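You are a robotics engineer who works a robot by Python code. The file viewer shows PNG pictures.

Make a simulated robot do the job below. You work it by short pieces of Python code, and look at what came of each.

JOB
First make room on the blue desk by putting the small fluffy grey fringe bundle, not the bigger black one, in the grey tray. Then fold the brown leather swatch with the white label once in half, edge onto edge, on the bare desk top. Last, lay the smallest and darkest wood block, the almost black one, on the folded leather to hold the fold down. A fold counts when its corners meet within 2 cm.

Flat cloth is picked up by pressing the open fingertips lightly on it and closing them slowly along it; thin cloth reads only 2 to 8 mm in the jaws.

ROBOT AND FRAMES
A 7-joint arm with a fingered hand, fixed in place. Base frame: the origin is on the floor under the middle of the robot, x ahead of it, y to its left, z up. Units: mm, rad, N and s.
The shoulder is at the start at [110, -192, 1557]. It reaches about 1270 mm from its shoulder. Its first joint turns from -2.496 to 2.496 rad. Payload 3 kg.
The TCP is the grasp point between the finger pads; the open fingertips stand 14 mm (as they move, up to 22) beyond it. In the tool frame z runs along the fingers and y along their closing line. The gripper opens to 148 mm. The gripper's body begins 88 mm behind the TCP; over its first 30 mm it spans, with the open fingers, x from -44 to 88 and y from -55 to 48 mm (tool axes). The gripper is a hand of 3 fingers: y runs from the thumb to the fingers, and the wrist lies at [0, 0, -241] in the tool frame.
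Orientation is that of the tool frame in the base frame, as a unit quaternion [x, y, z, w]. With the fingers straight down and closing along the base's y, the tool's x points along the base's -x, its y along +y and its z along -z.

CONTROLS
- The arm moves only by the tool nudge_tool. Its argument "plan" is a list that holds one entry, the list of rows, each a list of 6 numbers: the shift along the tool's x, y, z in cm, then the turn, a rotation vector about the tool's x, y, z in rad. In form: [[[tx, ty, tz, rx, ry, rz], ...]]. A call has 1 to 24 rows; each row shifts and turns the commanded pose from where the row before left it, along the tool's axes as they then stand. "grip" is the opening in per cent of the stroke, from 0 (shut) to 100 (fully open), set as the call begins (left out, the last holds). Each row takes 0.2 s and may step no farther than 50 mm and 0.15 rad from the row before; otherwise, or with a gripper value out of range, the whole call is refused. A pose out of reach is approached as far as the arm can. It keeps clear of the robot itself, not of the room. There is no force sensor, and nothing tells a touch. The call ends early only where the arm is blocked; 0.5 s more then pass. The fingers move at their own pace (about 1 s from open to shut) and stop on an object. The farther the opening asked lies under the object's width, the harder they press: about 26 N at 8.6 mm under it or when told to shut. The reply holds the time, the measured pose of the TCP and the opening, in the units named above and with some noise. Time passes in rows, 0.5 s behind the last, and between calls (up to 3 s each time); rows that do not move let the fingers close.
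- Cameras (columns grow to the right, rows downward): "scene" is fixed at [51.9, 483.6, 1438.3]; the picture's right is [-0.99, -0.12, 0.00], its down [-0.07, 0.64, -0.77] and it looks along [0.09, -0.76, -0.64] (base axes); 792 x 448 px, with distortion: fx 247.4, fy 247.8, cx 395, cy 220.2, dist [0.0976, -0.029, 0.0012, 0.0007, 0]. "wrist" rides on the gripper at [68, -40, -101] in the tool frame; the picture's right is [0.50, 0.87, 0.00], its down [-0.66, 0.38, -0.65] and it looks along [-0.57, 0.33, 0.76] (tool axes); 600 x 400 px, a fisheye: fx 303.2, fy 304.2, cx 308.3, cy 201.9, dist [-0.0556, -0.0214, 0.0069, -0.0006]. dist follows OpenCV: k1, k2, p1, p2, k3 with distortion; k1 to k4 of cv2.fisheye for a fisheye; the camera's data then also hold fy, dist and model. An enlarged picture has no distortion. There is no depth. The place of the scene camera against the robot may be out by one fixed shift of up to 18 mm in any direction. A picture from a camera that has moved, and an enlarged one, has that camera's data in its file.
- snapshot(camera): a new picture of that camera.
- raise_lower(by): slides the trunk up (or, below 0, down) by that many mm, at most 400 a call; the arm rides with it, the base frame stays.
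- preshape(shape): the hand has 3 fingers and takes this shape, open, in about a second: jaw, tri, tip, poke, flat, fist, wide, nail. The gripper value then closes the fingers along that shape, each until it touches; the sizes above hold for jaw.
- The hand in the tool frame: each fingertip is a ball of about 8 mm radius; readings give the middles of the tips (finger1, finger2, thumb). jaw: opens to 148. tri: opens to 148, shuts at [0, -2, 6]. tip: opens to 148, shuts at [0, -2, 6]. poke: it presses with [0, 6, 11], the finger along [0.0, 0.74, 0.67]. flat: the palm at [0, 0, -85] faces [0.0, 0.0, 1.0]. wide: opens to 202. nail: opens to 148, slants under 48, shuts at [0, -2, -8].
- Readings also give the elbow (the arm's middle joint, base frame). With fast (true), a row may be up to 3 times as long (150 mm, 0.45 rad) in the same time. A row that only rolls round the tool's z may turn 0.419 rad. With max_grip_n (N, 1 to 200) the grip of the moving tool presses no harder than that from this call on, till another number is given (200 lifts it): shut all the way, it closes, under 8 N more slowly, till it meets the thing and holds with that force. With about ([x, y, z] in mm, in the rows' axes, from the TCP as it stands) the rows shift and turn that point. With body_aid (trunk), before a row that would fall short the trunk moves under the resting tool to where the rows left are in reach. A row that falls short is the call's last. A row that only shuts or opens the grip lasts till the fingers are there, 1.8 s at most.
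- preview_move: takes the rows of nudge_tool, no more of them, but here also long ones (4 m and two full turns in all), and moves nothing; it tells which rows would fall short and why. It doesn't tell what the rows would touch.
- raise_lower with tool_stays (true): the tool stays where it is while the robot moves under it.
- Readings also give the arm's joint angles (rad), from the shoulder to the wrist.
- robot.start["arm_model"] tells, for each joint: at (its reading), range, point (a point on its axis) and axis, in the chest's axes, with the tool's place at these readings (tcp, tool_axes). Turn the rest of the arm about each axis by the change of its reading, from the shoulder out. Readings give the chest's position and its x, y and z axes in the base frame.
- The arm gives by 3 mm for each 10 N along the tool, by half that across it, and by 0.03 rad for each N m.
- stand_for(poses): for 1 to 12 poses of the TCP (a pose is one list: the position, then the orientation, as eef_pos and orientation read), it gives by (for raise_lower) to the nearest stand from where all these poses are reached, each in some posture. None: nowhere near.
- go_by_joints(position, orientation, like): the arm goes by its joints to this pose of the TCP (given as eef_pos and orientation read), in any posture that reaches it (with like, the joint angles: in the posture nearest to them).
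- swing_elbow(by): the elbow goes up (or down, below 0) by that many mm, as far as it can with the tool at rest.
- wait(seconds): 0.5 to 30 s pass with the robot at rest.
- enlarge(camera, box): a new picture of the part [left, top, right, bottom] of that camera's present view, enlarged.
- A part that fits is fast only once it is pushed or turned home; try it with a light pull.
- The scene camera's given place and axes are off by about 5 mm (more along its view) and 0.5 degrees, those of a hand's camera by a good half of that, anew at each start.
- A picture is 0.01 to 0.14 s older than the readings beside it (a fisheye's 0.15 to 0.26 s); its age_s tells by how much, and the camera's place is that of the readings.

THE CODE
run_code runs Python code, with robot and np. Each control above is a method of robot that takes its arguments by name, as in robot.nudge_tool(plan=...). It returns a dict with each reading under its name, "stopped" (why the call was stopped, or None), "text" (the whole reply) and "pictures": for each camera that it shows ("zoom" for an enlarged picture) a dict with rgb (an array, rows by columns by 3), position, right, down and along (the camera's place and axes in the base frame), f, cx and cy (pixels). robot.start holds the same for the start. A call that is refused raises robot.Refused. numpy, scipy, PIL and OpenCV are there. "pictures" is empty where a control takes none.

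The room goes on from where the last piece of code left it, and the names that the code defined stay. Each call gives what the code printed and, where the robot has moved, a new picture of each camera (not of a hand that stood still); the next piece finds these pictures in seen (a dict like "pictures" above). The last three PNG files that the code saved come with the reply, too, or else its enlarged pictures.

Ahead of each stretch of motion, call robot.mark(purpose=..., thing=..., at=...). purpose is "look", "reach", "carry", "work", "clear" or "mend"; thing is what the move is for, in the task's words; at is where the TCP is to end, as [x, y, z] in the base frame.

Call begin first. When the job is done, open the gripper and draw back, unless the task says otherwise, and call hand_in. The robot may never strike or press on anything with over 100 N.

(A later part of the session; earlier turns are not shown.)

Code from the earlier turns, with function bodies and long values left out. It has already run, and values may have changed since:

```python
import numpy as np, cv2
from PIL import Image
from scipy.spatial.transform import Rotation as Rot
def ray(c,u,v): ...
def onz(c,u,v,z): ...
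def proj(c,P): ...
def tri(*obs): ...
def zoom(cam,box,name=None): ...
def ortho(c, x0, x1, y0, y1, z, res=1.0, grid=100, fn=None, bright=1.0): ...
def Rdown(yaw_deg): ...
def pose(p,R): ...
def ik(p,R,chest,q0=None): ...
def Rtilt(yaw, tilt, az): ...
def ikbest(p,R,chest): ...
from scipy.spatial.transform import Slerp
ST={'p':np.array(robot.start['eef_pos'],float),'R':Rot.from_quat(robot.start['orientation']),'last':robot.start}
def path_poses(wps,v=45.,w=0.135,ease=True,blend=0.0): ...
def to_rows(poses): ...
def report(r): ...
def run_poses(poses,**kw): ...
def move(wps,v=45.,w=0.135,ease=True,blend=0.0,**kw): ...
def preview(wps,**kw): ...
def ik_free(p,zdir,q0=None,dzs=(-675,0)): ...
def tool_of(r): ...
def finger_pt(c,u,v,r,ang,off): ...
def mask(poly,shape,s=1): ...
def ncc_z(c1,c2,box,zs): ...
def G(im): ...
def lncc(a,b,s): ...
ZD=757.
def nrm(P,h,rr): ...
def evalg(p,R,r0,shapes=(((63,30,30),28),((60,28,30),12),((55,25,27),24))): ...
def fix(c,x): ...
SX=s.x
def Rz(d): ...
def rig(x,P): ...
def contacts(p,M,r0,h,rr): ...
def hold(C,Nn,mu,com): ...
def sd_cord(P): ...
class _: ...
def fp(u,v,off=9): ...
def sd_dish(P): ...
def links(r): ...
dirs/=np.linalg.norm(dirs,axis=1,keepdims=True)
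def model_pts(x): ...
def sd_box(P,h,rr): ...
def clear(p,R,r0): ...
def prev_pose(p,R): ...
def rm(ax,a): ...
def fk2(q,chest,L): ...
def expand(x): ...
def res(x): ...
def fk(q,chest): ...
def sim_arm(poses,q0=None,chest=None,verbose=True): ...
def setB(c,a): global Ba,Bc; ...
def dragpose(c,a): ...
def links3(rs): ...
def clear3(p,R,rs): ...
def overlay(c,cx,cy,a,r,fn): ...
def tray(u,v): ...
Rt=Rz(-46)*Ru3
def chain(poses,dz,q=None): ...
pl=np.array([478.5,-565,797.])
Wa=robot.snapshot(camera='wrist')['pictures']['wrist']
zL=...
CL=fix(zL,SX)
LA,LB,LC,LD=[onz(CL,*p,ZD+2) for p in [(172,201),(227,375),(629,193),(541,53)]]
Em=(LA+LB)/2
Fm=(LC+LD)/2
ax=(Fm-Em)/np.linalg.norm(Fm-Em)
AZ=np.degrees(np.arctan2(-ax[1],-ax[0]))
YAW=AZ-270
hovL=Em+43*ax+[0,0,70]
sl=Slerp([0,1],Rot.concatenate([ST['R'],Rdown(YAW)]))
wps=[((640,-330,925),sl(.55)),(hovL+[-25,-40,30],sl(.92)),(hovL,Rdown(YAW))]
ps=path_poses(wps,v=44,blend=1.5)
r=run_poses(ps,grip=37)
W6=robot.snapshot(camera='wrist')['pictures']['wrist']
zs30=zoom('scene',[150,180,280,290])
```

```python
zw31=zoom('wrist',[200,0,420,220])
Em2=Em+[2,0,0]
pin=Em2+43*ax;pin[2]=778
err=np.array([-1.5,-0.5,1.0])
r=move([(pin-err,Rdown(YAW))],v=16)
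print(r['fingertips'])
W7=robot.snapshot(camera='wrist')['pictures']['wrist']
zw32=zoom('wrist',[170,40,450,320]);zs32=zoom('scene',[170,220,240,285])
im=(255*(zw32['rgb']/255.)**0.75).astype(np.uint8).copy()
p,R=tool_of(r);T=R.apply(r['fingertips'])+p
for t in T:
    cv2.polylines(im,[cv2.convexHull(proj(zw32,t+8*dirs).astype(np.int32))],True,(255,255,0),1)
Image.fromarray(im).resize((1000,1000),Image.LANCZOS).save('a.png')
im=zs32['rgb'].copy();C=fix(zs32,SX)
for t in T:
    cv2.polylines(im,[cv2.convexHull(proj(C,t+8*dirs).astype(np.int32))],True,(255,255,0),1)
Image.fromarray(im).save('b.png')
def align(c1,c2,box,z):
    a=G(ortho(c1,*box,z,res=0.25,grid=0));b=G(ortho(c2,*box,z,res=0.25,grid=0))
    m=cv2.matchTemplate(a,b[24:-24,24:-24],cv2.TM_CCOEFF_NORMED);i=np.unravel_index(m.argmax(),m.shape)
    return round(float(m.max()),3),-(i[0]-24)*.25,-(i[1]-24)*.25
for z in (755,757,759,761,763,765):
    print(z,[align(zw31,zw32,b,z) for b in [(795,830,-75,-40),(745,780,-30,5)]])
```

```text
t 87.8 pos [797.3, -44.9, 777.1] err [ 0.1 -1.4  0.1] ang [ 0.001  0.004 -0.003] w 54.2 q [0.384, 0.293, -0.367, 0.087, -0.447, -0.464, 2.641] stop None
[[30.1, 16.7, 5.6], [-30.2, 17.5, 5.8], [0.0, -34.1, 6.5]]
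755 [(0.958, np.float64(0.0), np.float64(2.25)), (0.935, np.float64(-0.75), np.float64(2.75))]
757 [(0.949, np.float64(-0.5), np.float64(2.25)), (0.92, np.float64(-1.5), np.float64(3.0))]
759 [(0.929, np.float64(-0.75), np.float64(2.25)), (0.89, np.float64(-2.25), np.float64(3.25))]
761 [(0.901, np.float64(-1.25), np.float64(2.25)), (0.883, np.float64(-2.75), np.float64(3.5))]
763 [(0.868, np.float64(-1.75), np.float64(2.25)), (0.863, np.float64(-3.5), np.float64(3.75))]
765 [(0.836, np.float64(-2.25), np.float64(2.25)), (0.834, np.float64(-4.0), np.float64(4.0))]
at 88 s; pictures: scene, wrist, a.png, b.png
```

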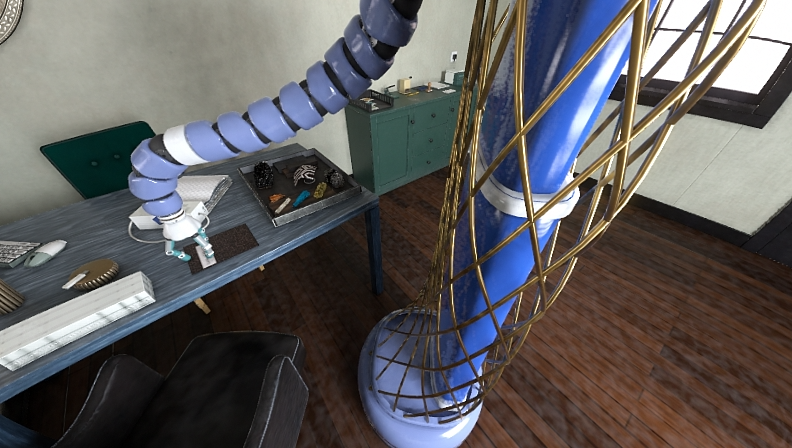

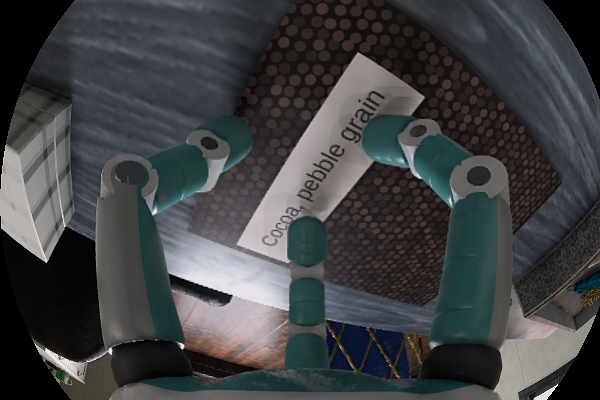

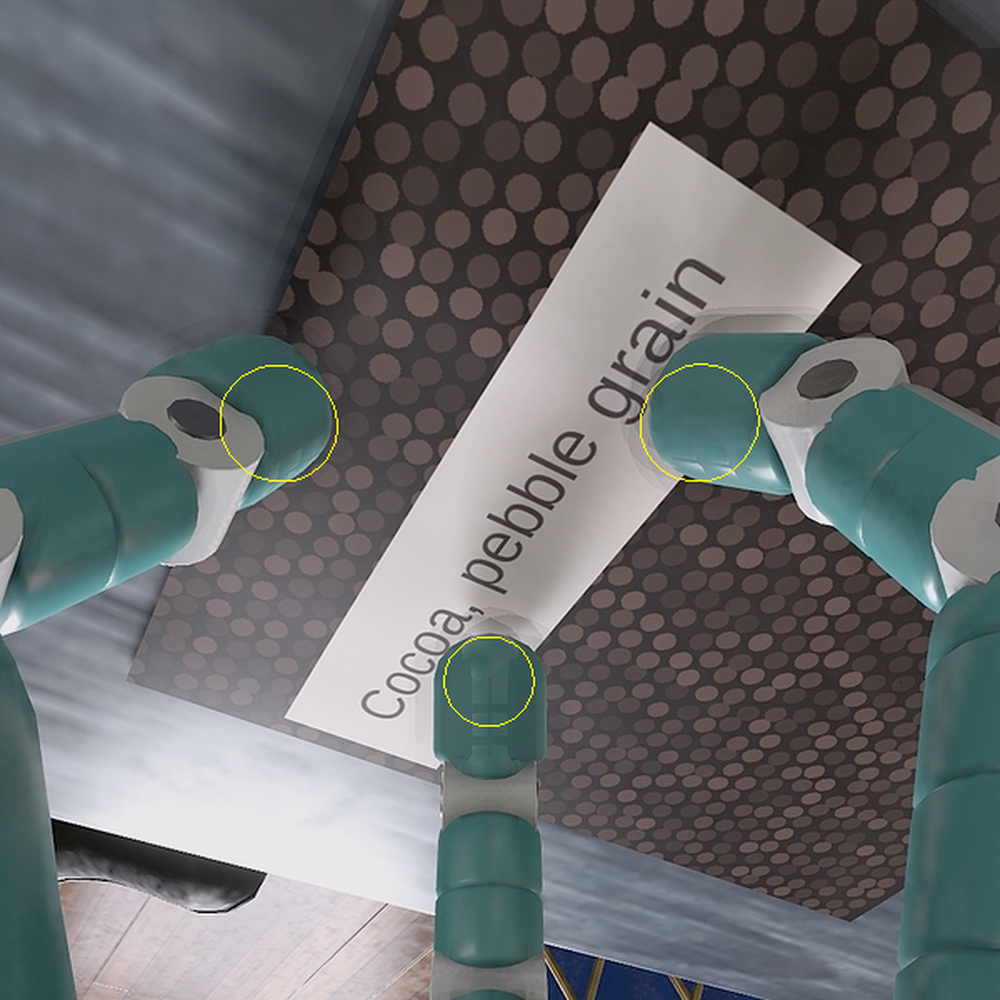

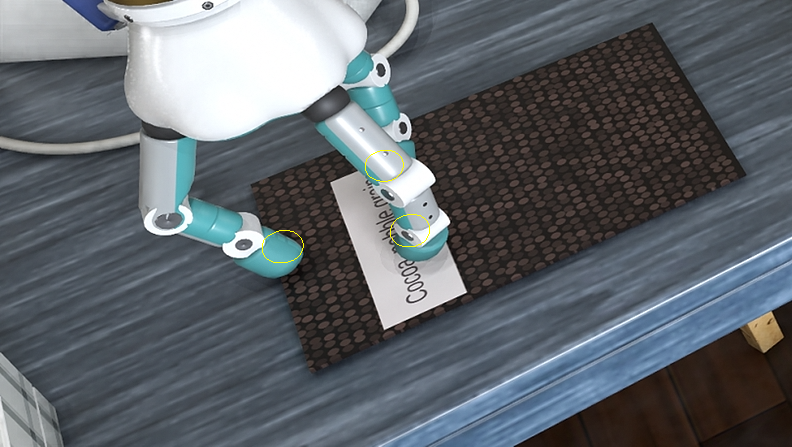

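```python
for z in (755,757,759,761,763):
    a,b,c,B_,C_=[onz(zw32,u*.6,v*.6,z) for u,v in [(650,122),(861,265),(285,717),(127,680),(852,921)]]
    s=[onz(CL,*p,z) for p in [(245.5,199),(316.5,170.5),(295,335),(227,375),(629,193)]]
    e1,e2=[onz(zw32,u*.6,v*.6,z) for u,v in [(402,0),(265,333)]]
    n=np.cross(e2-e1,[0,0,1]);n/=np.linalg.norm(n)
    print(z,'wrist',np.round([np.linalg.norm(a-c),np.linalg.norm(a-b),np.linalg.norm(B_-C_)],1),'scene',np.round([np.linalg.norm(s[0]-s[2]),np.linalg.norm(s[0]-s[1]),np.linalg.norm(s[3]-s[4])],1),'thumb inset',round((T[2]-e1)@n,1),'lateral',round((T[2]-B_)@((e1-e2)/np.linalg.norm(e1-e2)),1))
print(T)
```

```text
755 wrist [133.  37. 205.] scene [131.4  36.4 202.3] thumb inset -6.8 lateral 82.9
757 wrist [130.8  36.4 201.6] scene [131.   36.3 201.7] thumb inset -6.7 lateral 80.4
759 wrist [128.7  35.8 198.3] scene [130.6  36.2 201.1] thumb inset -6.7 lateral 78.0
761 wrist [126.5  35.2 194.9] scene [130.2  36.1 200.5] thumb inset -6.6 lateral 75.5
763 wrist [124.3  34.6 191.6] scene [129.8  36.  199.9] thumb inset -6.6 lateral 73.0
[[807.51  -77.759 771.413]
 [763.353 -36.686 771.438]
 [820.83  -20.232 770.549]]
at 88 s; pictures: none, as the robot has not moved
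```

```python
pp=ST['p']+3*ax;pp[2]=768.5
robot.mark(purpose='reach',thing='brown leather swatch',at=pp.tolist())
r=run_poses([(np.r_[pp[:2],773.5],Rdown(YAW)),(np.r_[pp[:2],770.5],Rdown(YAW)),(pp,Rdown(YAW))]);print(r['fingertips'])
def shots(tag=None,wbox=[170,40,450,320],sbox=[165,205,265,290]):
    zw=zoom('wrist',wbox);zs=zoom('scene',sbox)
    Image.fromarray((255*(zw['rgb']/255.)**0.7).astype(np.uint8)).resize((900,900),Image.LANCZOS).save('a.png')
    Image.fromarray((255*(zs['rgb']/255.)**0.85).astype(np.uint8)).save('b.png')
    return zw,zs
zw33,zs33=shots()
```

```text
t 88.7 pos [796.2, -45.1, 776.9] err [1.1 0.6 8.4] ang [ 0.001 -0.003 -0.001] w 55.5 q [0.382, 0.297, -0.361, 0.08, -0.44, -0.456, 2.646] stop None
[[29.8, 16.6, 4.9], [-31.2, 16.6, 4.9], [0.0, -34.1, 6.5]]
at 89 s; pictures: scene, wrist, a.png, b.png
```

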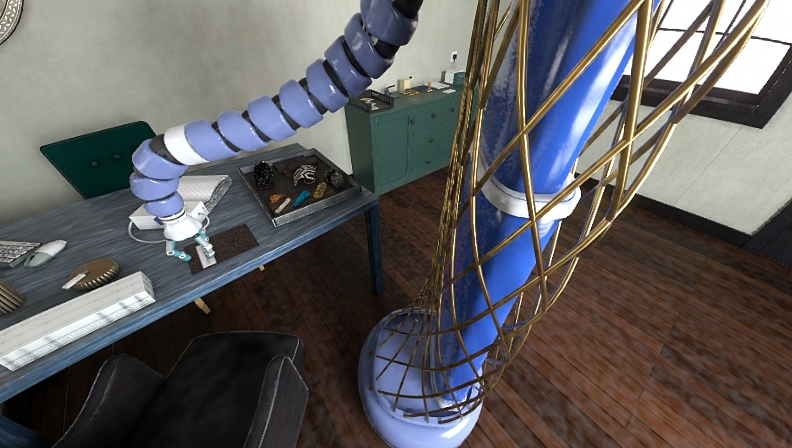

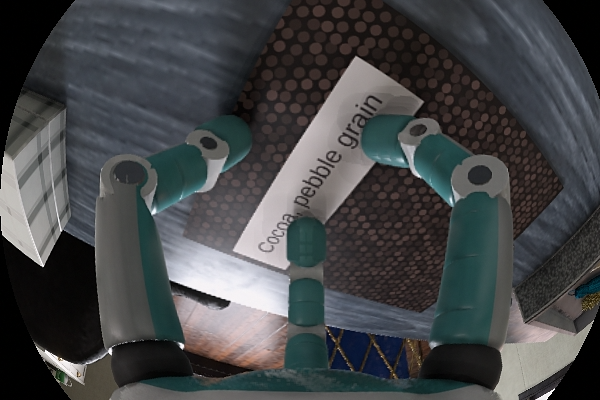

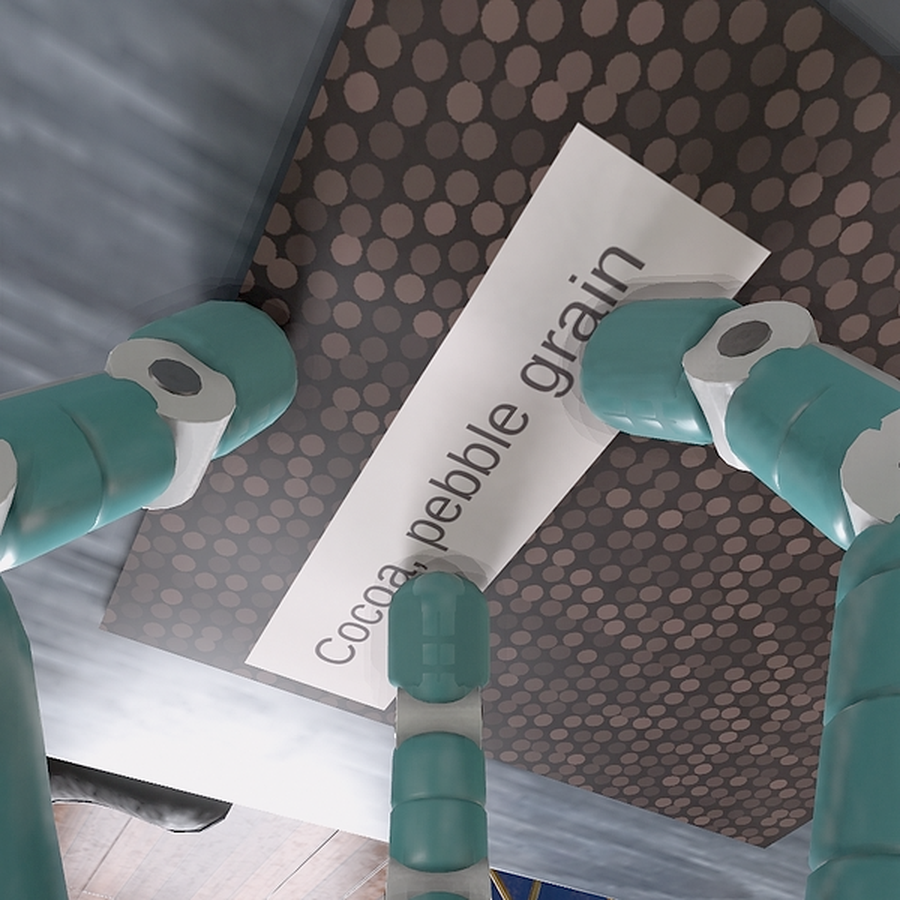

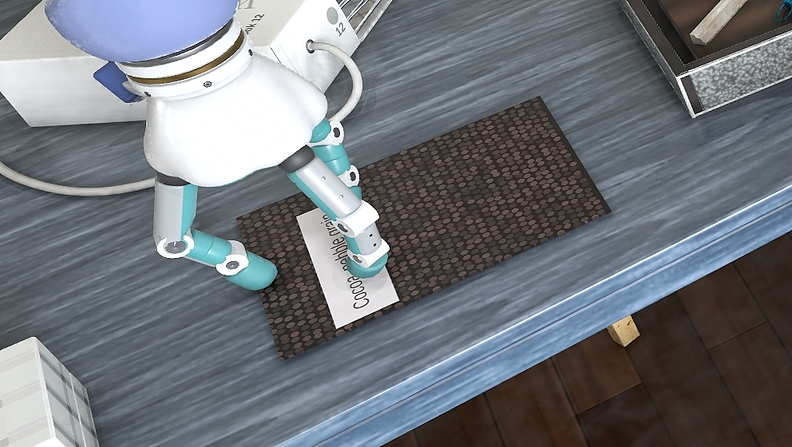

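```python
R0=Rdown(YAW);pq=pp+3*ax
r=run_poses([(np.r_[pp[:2],778.],R0),(np.r_[pq[:2],778.5],R0),(np.r_[pq[:2],776.],R0),(np.r_[pq[:2],774.],R0)]);print(r['fingertips'])
pq=ST['p'].copy()
robot.mark(purpose='work',thing='brown leather swatch',at=pq.tolist())
r=run_poses([(pq,R0)],grip=26);print(r['fingertips'])
zw34,zs34=shots()
```

```text
t 90.1 pos [792.3, -48.9, 776.0] err [-0.7 -1.1  2. ] ang [-0.     0.004 -0.001] w 54.7 q [0.4, 0.284, -0.374, 0.094, -0.471, -0.468, 2.628] stop None
[[30.4, 18.1, 6.0], [-31.5, 17.7, 6.1], [0.0, -34.1, 6.5]]
t 90.9 pos [792.7, -49.1, 776.1] err [-0.3 -1.3  2.1] ang [-0.001  0.003 -0.001] w 38.1 q [0.4, 0.284, -0.374, 0.094, -0.471, -0.466, 2.627] stop None
[[20.2, 11.1, 3.8], [-20.0, 11.6, 4.2], [0.2, -22.4, 3.4]]
at 91 s; pictures: scene, wrist, a.png, b.png
```

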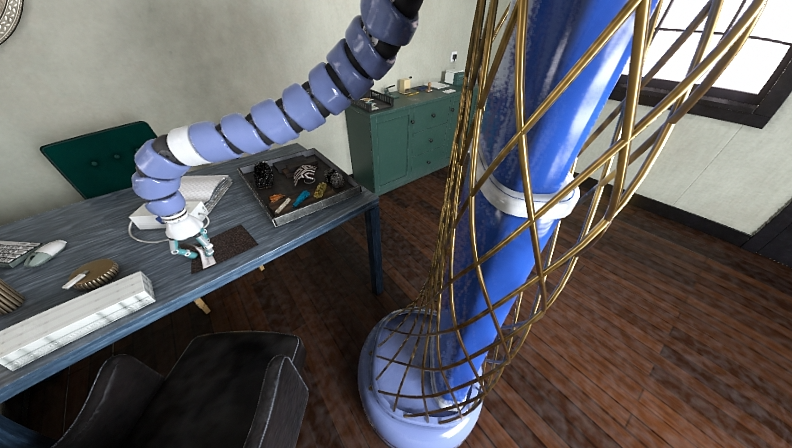

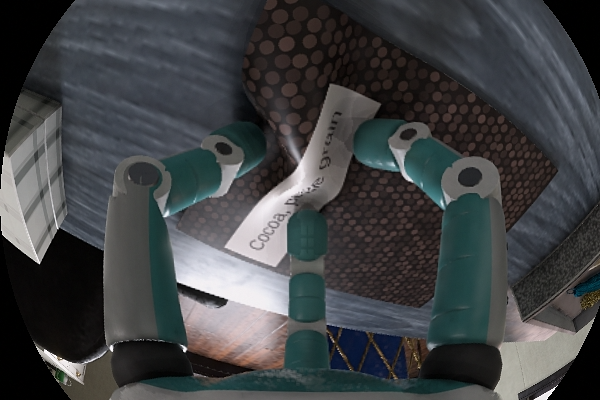

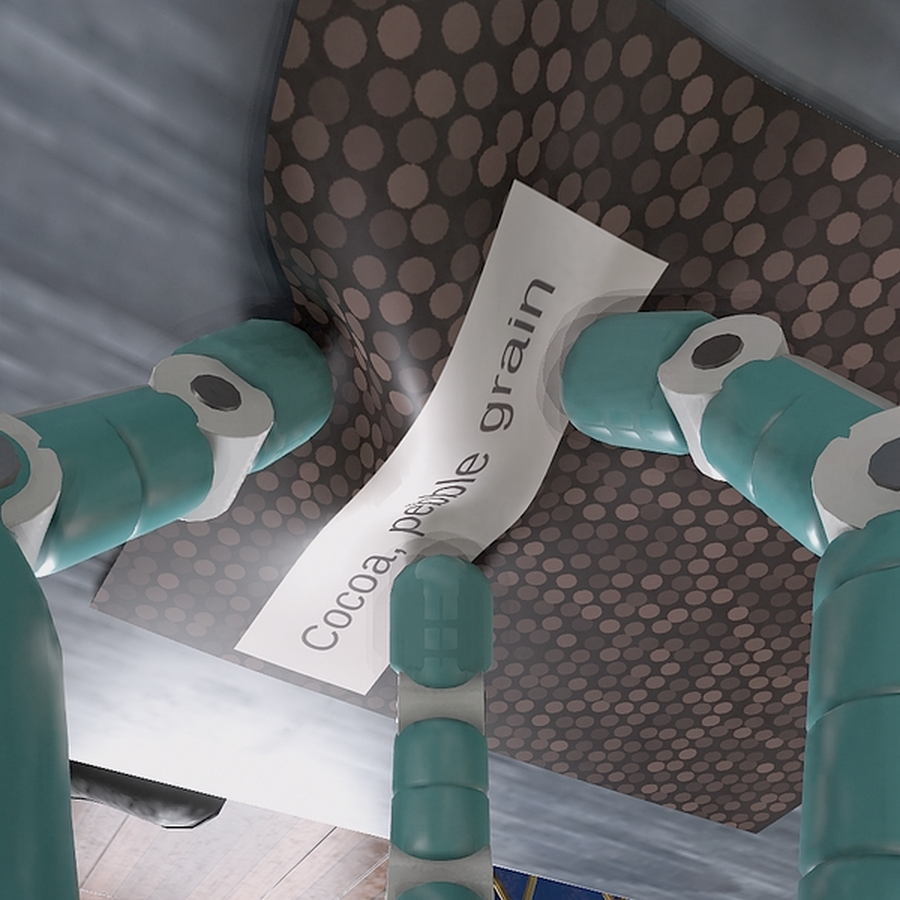

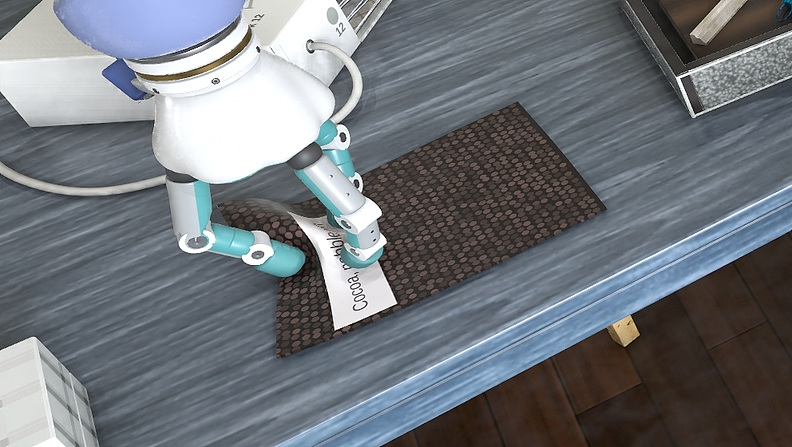

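```python
r=run_poses([(pq,R0)],grip=13);print(r['fingertips'])
Wa=robot.snapshot(camera='wrist')['pictures']['wrist']
r=run_poses([(pq,R0),(pq,R0)],grip=0);print(r['fingertips'])
zw35,zs35=shots()
Image.fromarray((255*(Wa['rgb']/255.)**0.7).astype(np.uint8)).save('c.png')
```

```text
t 92.7 pos [792.6, -49.0, 775.8] err [-0.4 -1.2  1.8] ang [ 0.003  0.003 -0.003] w 18.6 q [0.4, 0.284, -0.374, 0.094, -0.469, -0.466, 2.627] stop None
[[12.8, 6.8, 4.7], [-12.7, 7.3, 5.0], [0.1, -14.5, 4.9]]
t 93.5 pos [791.4, -48.6, 775.6] err [-1.6 -0.8  1.6] ang [ 0.001  0.004 -0.003] w 15.7 q [0.4, 0.284, -0.372, 0.094, -0.469, -0.466, 2.627] stop None
[[6.1, 5.4, 1.8], [-7.6, 6.2, 2.5], [0.2, -9.9, 3.0]]
at 93 s; pictures: scene, wrist, a.png, b.png, c.png
```

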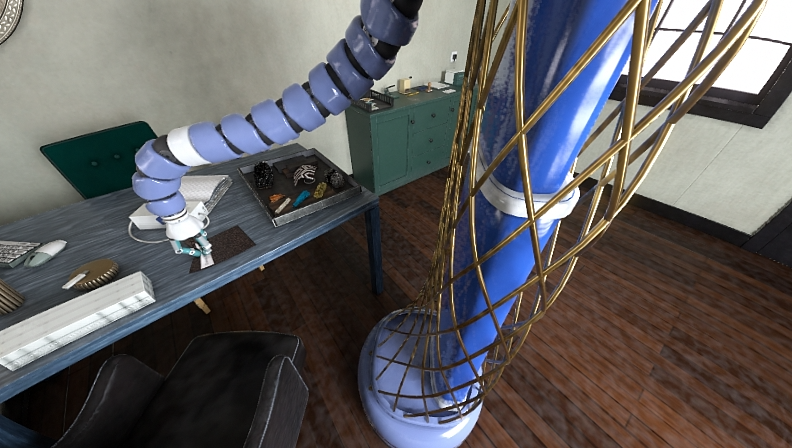

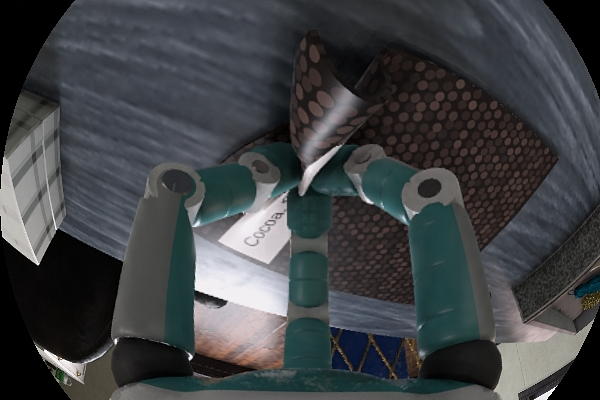

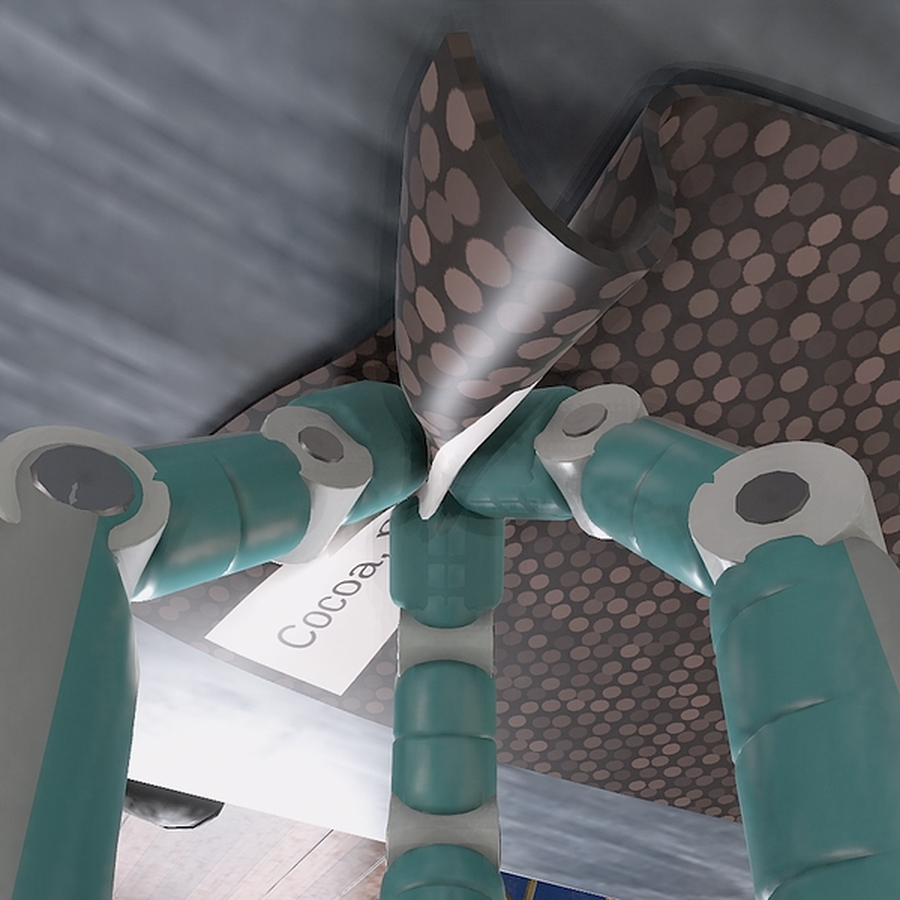

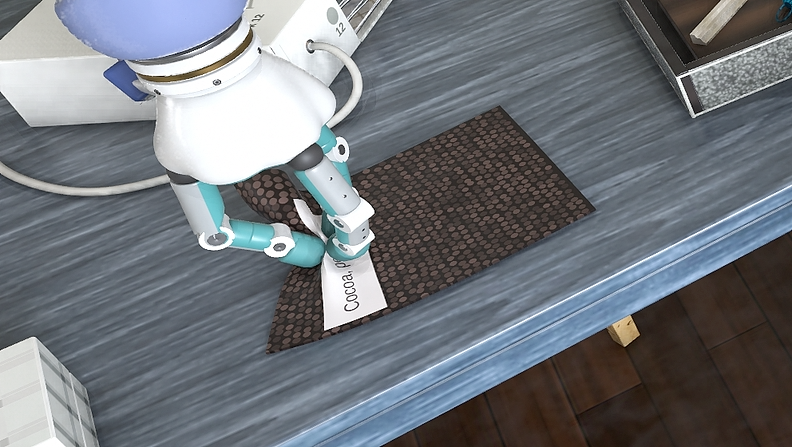

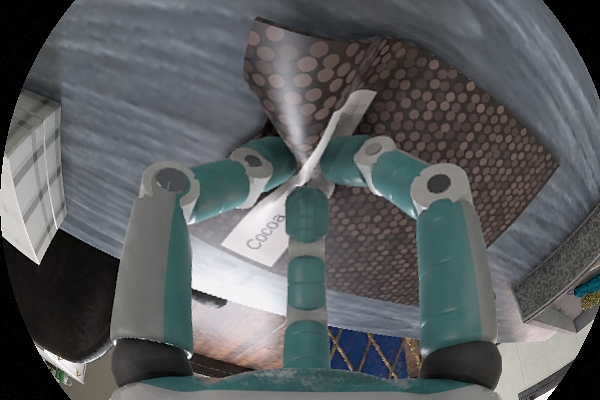

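```python
ZL=760.
C35=fix(zs35,SX)
print('C,D,B',[onz(C35,*p,759).round(1) for p in [(596,211),(499,105),(265,352)]],'was',LC,LD,LB)
up=np.array([0,0,1.])
def fpose(s,h,t,lat=0): return pq+s*ax+h*up+lat*np.cross(up,ax),Rtilt(YAW,t,AZ)
wps=[fpose(3,18,2),fpose(14,40,8),fpose(32,58,16)]
robot.mark(purpose='work',thing='brown leather swatch',at=wps[-1][0].tolist())
r=move(wps,v=11,w=0.06,blend=0.7);print(r['fingertips'])
zw36,zs36=shots(wbox=[110,0,510,380],sbox=[160,195,270,290])
```

```text
C,D,B [array([ 636.2, -102.6,  759. ]), array([ 769.8, -200.6,  759. ]), array([778.5,  37. , 759. ])] was [ 625.132 -103.299  759.   ] [ 745.011 -213.526  759.   ] [763.493  42.668 759.   ]
t 95.8 pos [770.4, -72.3, 832.2] err [-0.6 -1.3  0.2] ang [-0.     0.006  0.001] w 14.9 q [0.499, 0.113, -0.492, 0.311, -0.679, -0.525, 2.122] stop None
[[4.2, 6.2, 0.6], [-6.8, 4.8, 1.3], [0.2, -9.9, 3.0]]
at 96 s; pictures: scene, wrist, a.png, b.png
```

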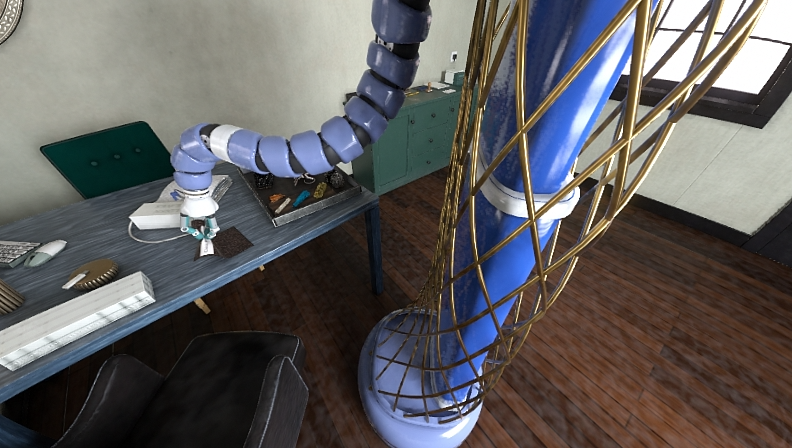

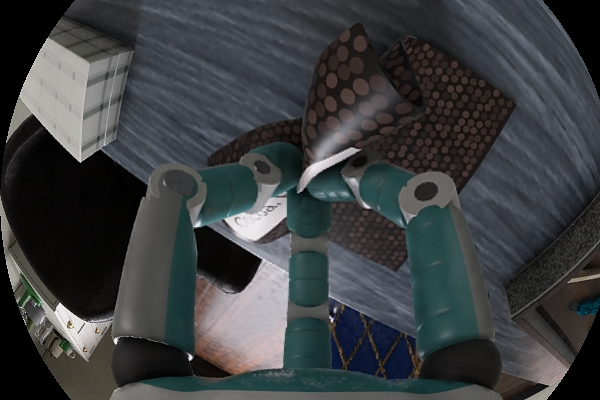

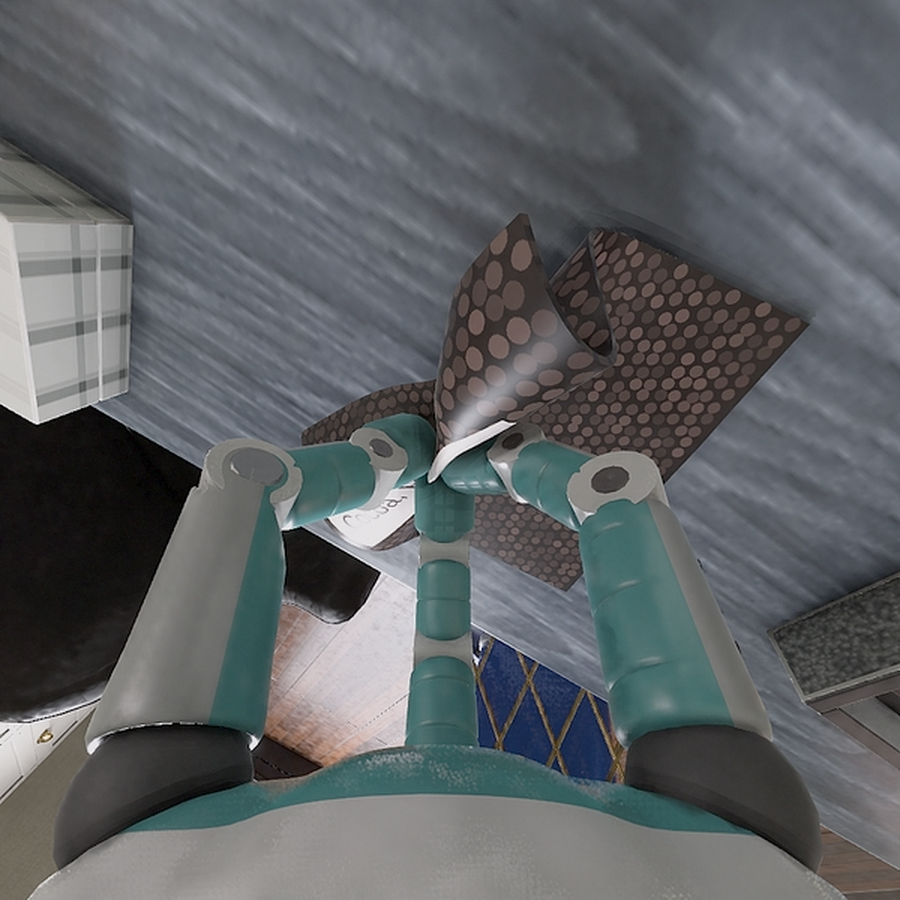

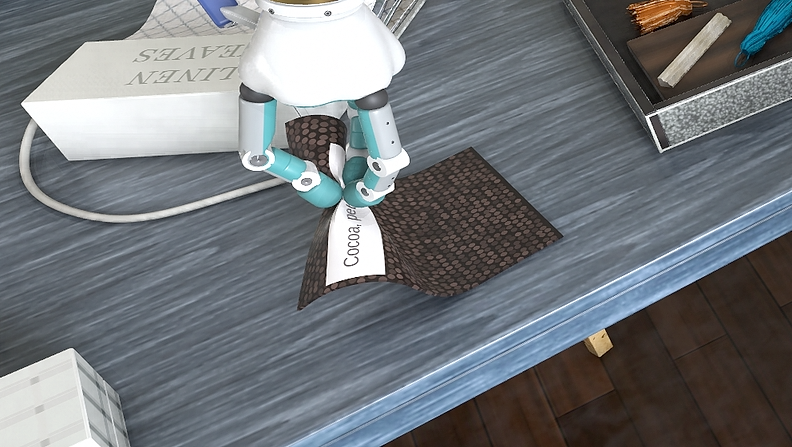

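```python
wps=[fpose(22,105,20),fpose(2,152,22)]
ps=path_poses(wps,v=16,w=0.06,blend=0.7)
t=robot.preview_move(plan=[to_rows(ps)])['text'];print(len(ps),t)
if t.startswith('every row'):
    robot.mark(purpose='work',thing='brown leather swatch',at=wps[-1][0].tolist())
    r=run_poses(ps);print(r['fingertips'])
    zw37,zs37=shots(wbox=[160,0,460,300],sbox=[140,165,270,285])
```

```text
8 every row is in reach
fingertips at the last pose, as now bent (base frame): [[791.0, -56.0, 923.0], [784.0, -48.0, 923.0], [798.0, -42.0, 927.0]]
t 97.9 pos [790.8, -50.5, 926.9] err [-0.9 -1.2  0.9] ang [ 0.002  0.006 -0.004] w 14.8 q [0.387, 0.127, -0.515, 0.377, -0.656, -0.583, 2.096] stop None
[[4.2, 6.2, 0.6], [-6.8, 4.8, 1.3], [-0.3, -10.6, 4.9]]
at 98 s; pictures: scene, wrist, a.png, b.png
```

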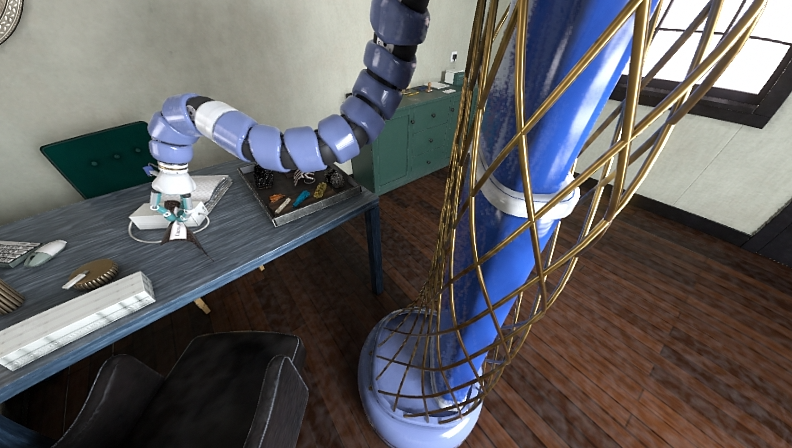

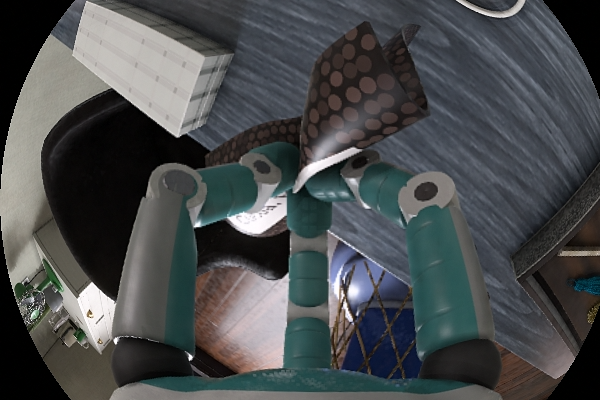

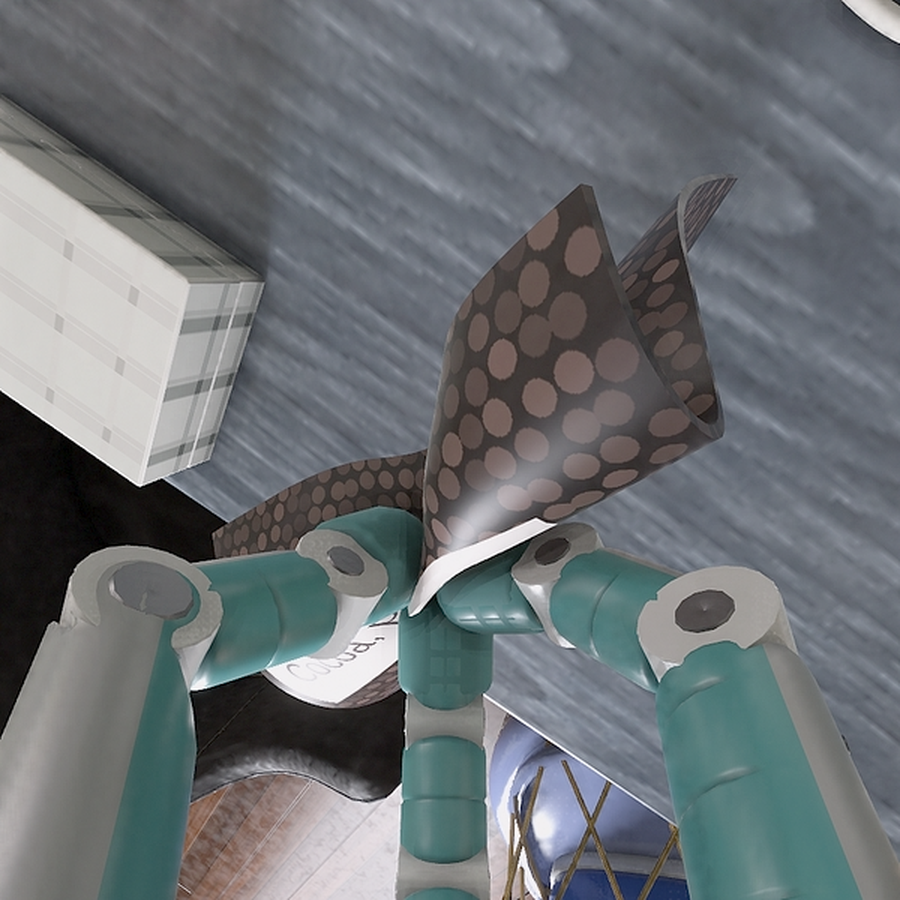

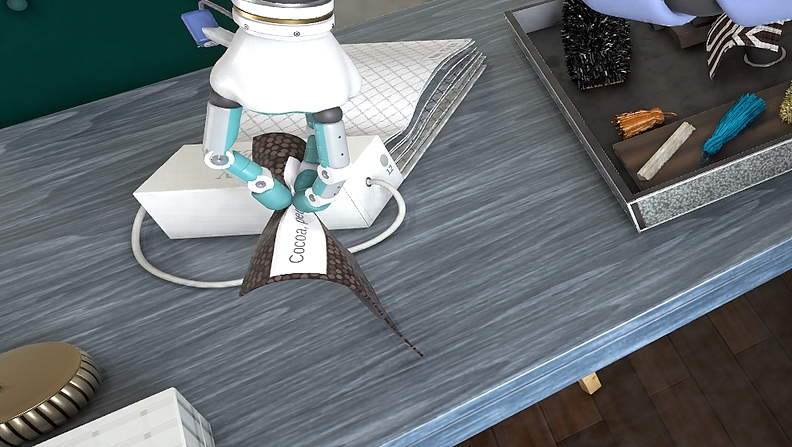

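```python
C37=fix(zs37,SX)
o,d1=ray(C37,423,357);_,d2=ray(C37,372,300);n=np.cross(d1,d2);n/=np.linalg.norm(n);print('plane normal',n)
ow,dw=ray(zw37,737*2/3,177*2/3);D=ow+dw*((o-ow)@n)/(dw@n);print('D',D,proj(C37,D))
b=(o-D)@d1;disc=b*b-((o-D)@(o-D)-162**2);print('C',[o+d1*(-b+s*np.sqrt(disc)) for s in(-1,1)])
print('B',tri((C37,240,295),(zw37,213*2/3,533*2/3)))
for z in (760,770,780,790): print(z,onz(C37,423,357,z),onz(zw37,737*2/3,177*2/3,z))
zs38=zoom('scene',[160,205,225,270]);zw38=zoom('wrist',[290,0,450,160])
Image.fromarray((255*(zs38['rgb']/255.)**0.7).astype(np.uint8)).save('a.png');Image.fromarray((255*(zw38['rgb']/255.)**0.7).astype(np.uint8)).save('b.png')
```

```text
plane normal [-0.537 -0.839  0.083]
D [ 875.492 -119.226  639.793] [[413.165 345.945]]
C [array([764.821, -39.773, 727.446]), array([ 968.643, -189.875,  527.651])]
B (array([796.862,  34.901, 884.937]), [2.2, 2.2])
760 [731.61  -15.316 760.   ] [ 864.533 -113.203  760.   ]
770 [721.409  -7.804 770.   ] [ 863.622 -112.702  770.   ]
780 [711.207  -0.291 780.   ] [ 862.71  -112.201  780.   ]
790 [701.005   7.222 790.   ] [ 861.798 -111.7    790.   ]
at 100 s; pictures: a.png, b.png
```

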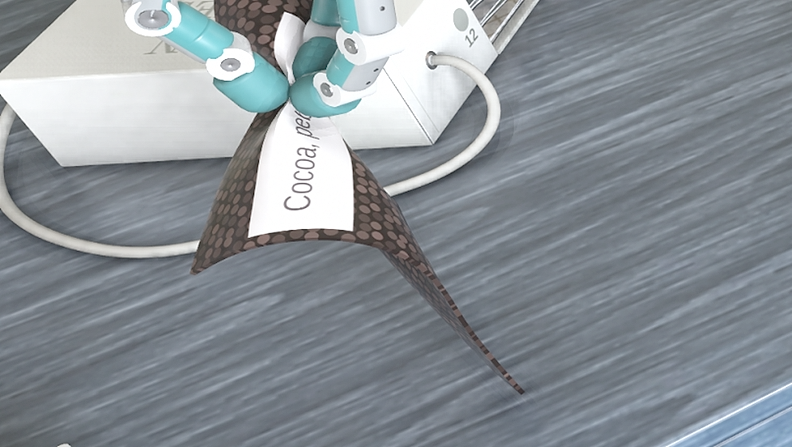

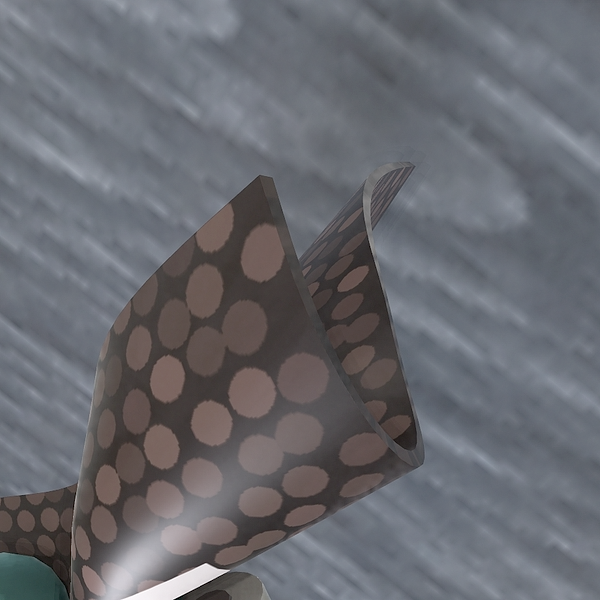

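```python
Fm2=np.array([798,-64,774.]);ax2=np.array([-0.595,-0.804,0]);lt=np.array([0.804,-0.595,0])
def gpose(s,l,h,t,dyaw): return Fm2+s*ax2+l*lt+h*up,Rtilt(YAW+dyaw,t,AZ+dyaw)
wps=[gpose(0,-14,138,22,0),gpose(25,-13,120,22,0),gpose(52,-11,95,20,1),gpose(62,-9,68,14,2)]
ps=path_poses(wps,v=12,w=0.06,blend=0.7)
t=robot.preview_move(plan=[to_rows(ps)])['text'];print(len(ps),t)
if t.startswith('every row'):
    robot.mark(purpose='work',thing='brown leather swatch',at=wps[-1][0].tolist())
    r=run_poses(ps);print(r['fingertips'])
    zw39,zs39=shots(wbox=[130,0,490,320],sbox=[160,190,270,285])
```

```text
11 every row is in reach
fingertips at the last pose, as now bent (base frame): [[752.0, -116.0, 840.0], [745.0, -108.0, 839.0], [760.0, -101.0, 841.0]]
t 102.7 pos [752.7, -110.1, 841.3] err [-1.2 -1.6 -0.7] ang [-0.002  0.005 -0.   ] w 14.8 q [0.421, 0.113, -0.443, 0.36, -0.634, -0.576, 2.026] stop None
[[4.2, 6.2, 0.6], [-6.8, 4.8, 1.3], [0.0, -10.2, 3.3]]
at 103 s; pictures: scene, wrist, a.png, b.png
```

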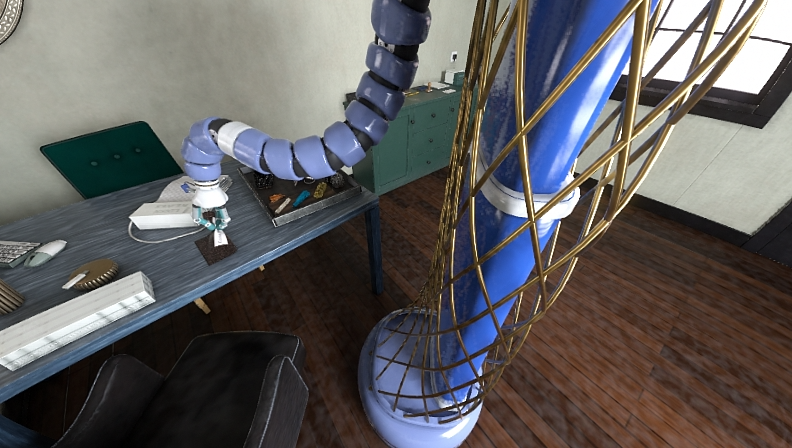

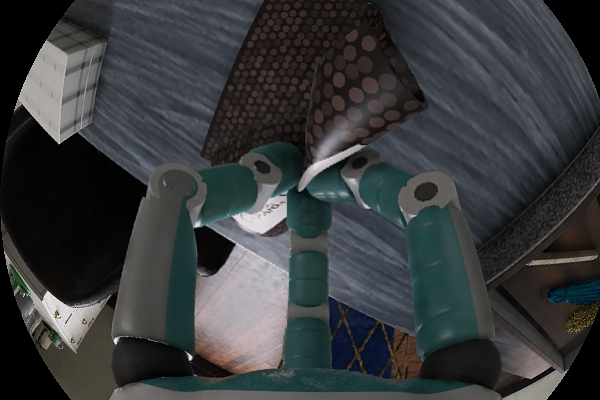

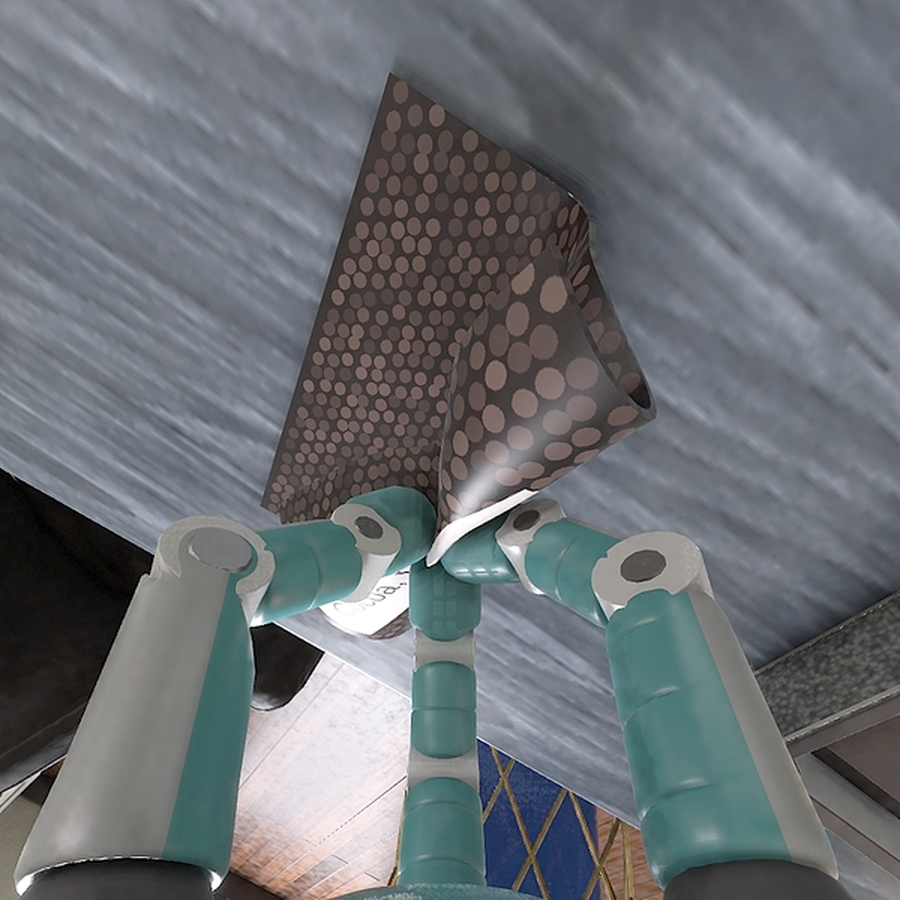

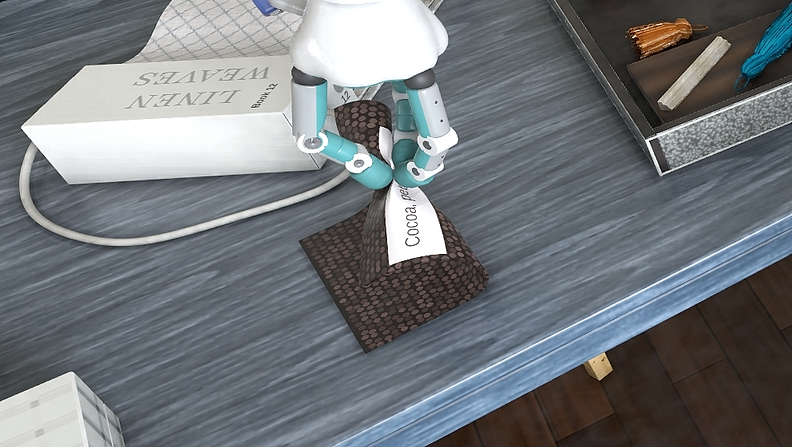

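```python
C39=fix(zs39,SX)
Cs,Ds=onz(C39,366,352,759),onz(C39,299,240,759);Cw,Dw=onz(zw39,261*2/3,505*2/3,759),onz(zw39,392*2/3,72*2/3,759)
print(Cs,Ds,np.linalg.norm(Cs-Ds));print(Cw,Dw,np.linalg.norm(Cw-Dw))
for a,b in((Cs,Ds),(Cw,Dw)): print((a+b)/2,np.degrees(np.arctan2(*(b-a)[1::-1])))
# same measure at the pinch, in the wrist camera's terms
Bw=onz(zw32,127*.6,680*.6,759);print('B wrist at pinch',Bw,'C',onz(zw32,852*.6,921*.6,759),LB,LC)
```

```text
[736.666   2.076 759.   ] [866.164 -98.564 759.   ] 164.00642647962036
[740.701   1.03  759.   ] [866.607 -98.978 759.   ] 160.7912612354867
[801.415 -48.244 759.   ] -37.85308646156338
[803.654 -48.974 759.   ] -38.46046663486708
B wrist at pinch [768.018  37.418 759.   ] C [ 633.194 -107.942  759.   ] [763.493  42.668 759.   ] [ 625.132 -103.299  759.   ]
at 103 s; pictures: none, as the robot has not moved
```

```python
Fm2=np.array([803.5,-48.3,774.]);ax2=np.array([-0.618,-0.786,0]);lt=np.array([0.786,-0.618,0])
wps=[gpose(62,0,55,5,4.5),gpose(48,0,42,0,5.3),gpose(46,0,26,0,5.3)]
ps=path_poses(wps,v=9,w=0.06,blend=0.7)
t=robot.preview_move(plan=[to_rows(ps)])['text'];print(len(ps),t)
if t.startswith('every row'):
    robot.mark(purpose='work',thing='brown leather swatch',at=wps[-1][0].tolist())
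    r=run_poses(ps);print(r['fingertips'])
    zw40,zs40=shots(wbox=[130,0,490,320],sbox=[165,205,255,280])
```

```text
8 every row is in reach
fingertips at the last pose, as now bent (base frame): [[774.0, -92.0, 799.0], [766.0, -85.0, 798.0], [780.0, -77.0, 797.0]]
t 104.7 pos [774.5, -86.0, 800.4] err [-0.6 -1.5  0.4] ang [-0.003  0.003  0.   ] w 14.8 q [0.414, 0.208, -0.4, 0.211, -0.625, -0.546, 2.32] stop None
[[4.2, 6.2, 0.6], [-6.8, 4.8, 1.3], [0.0, -10.2, 3.3]]
at 105 s; pictures: scene, wrist, a.png, b.png
```

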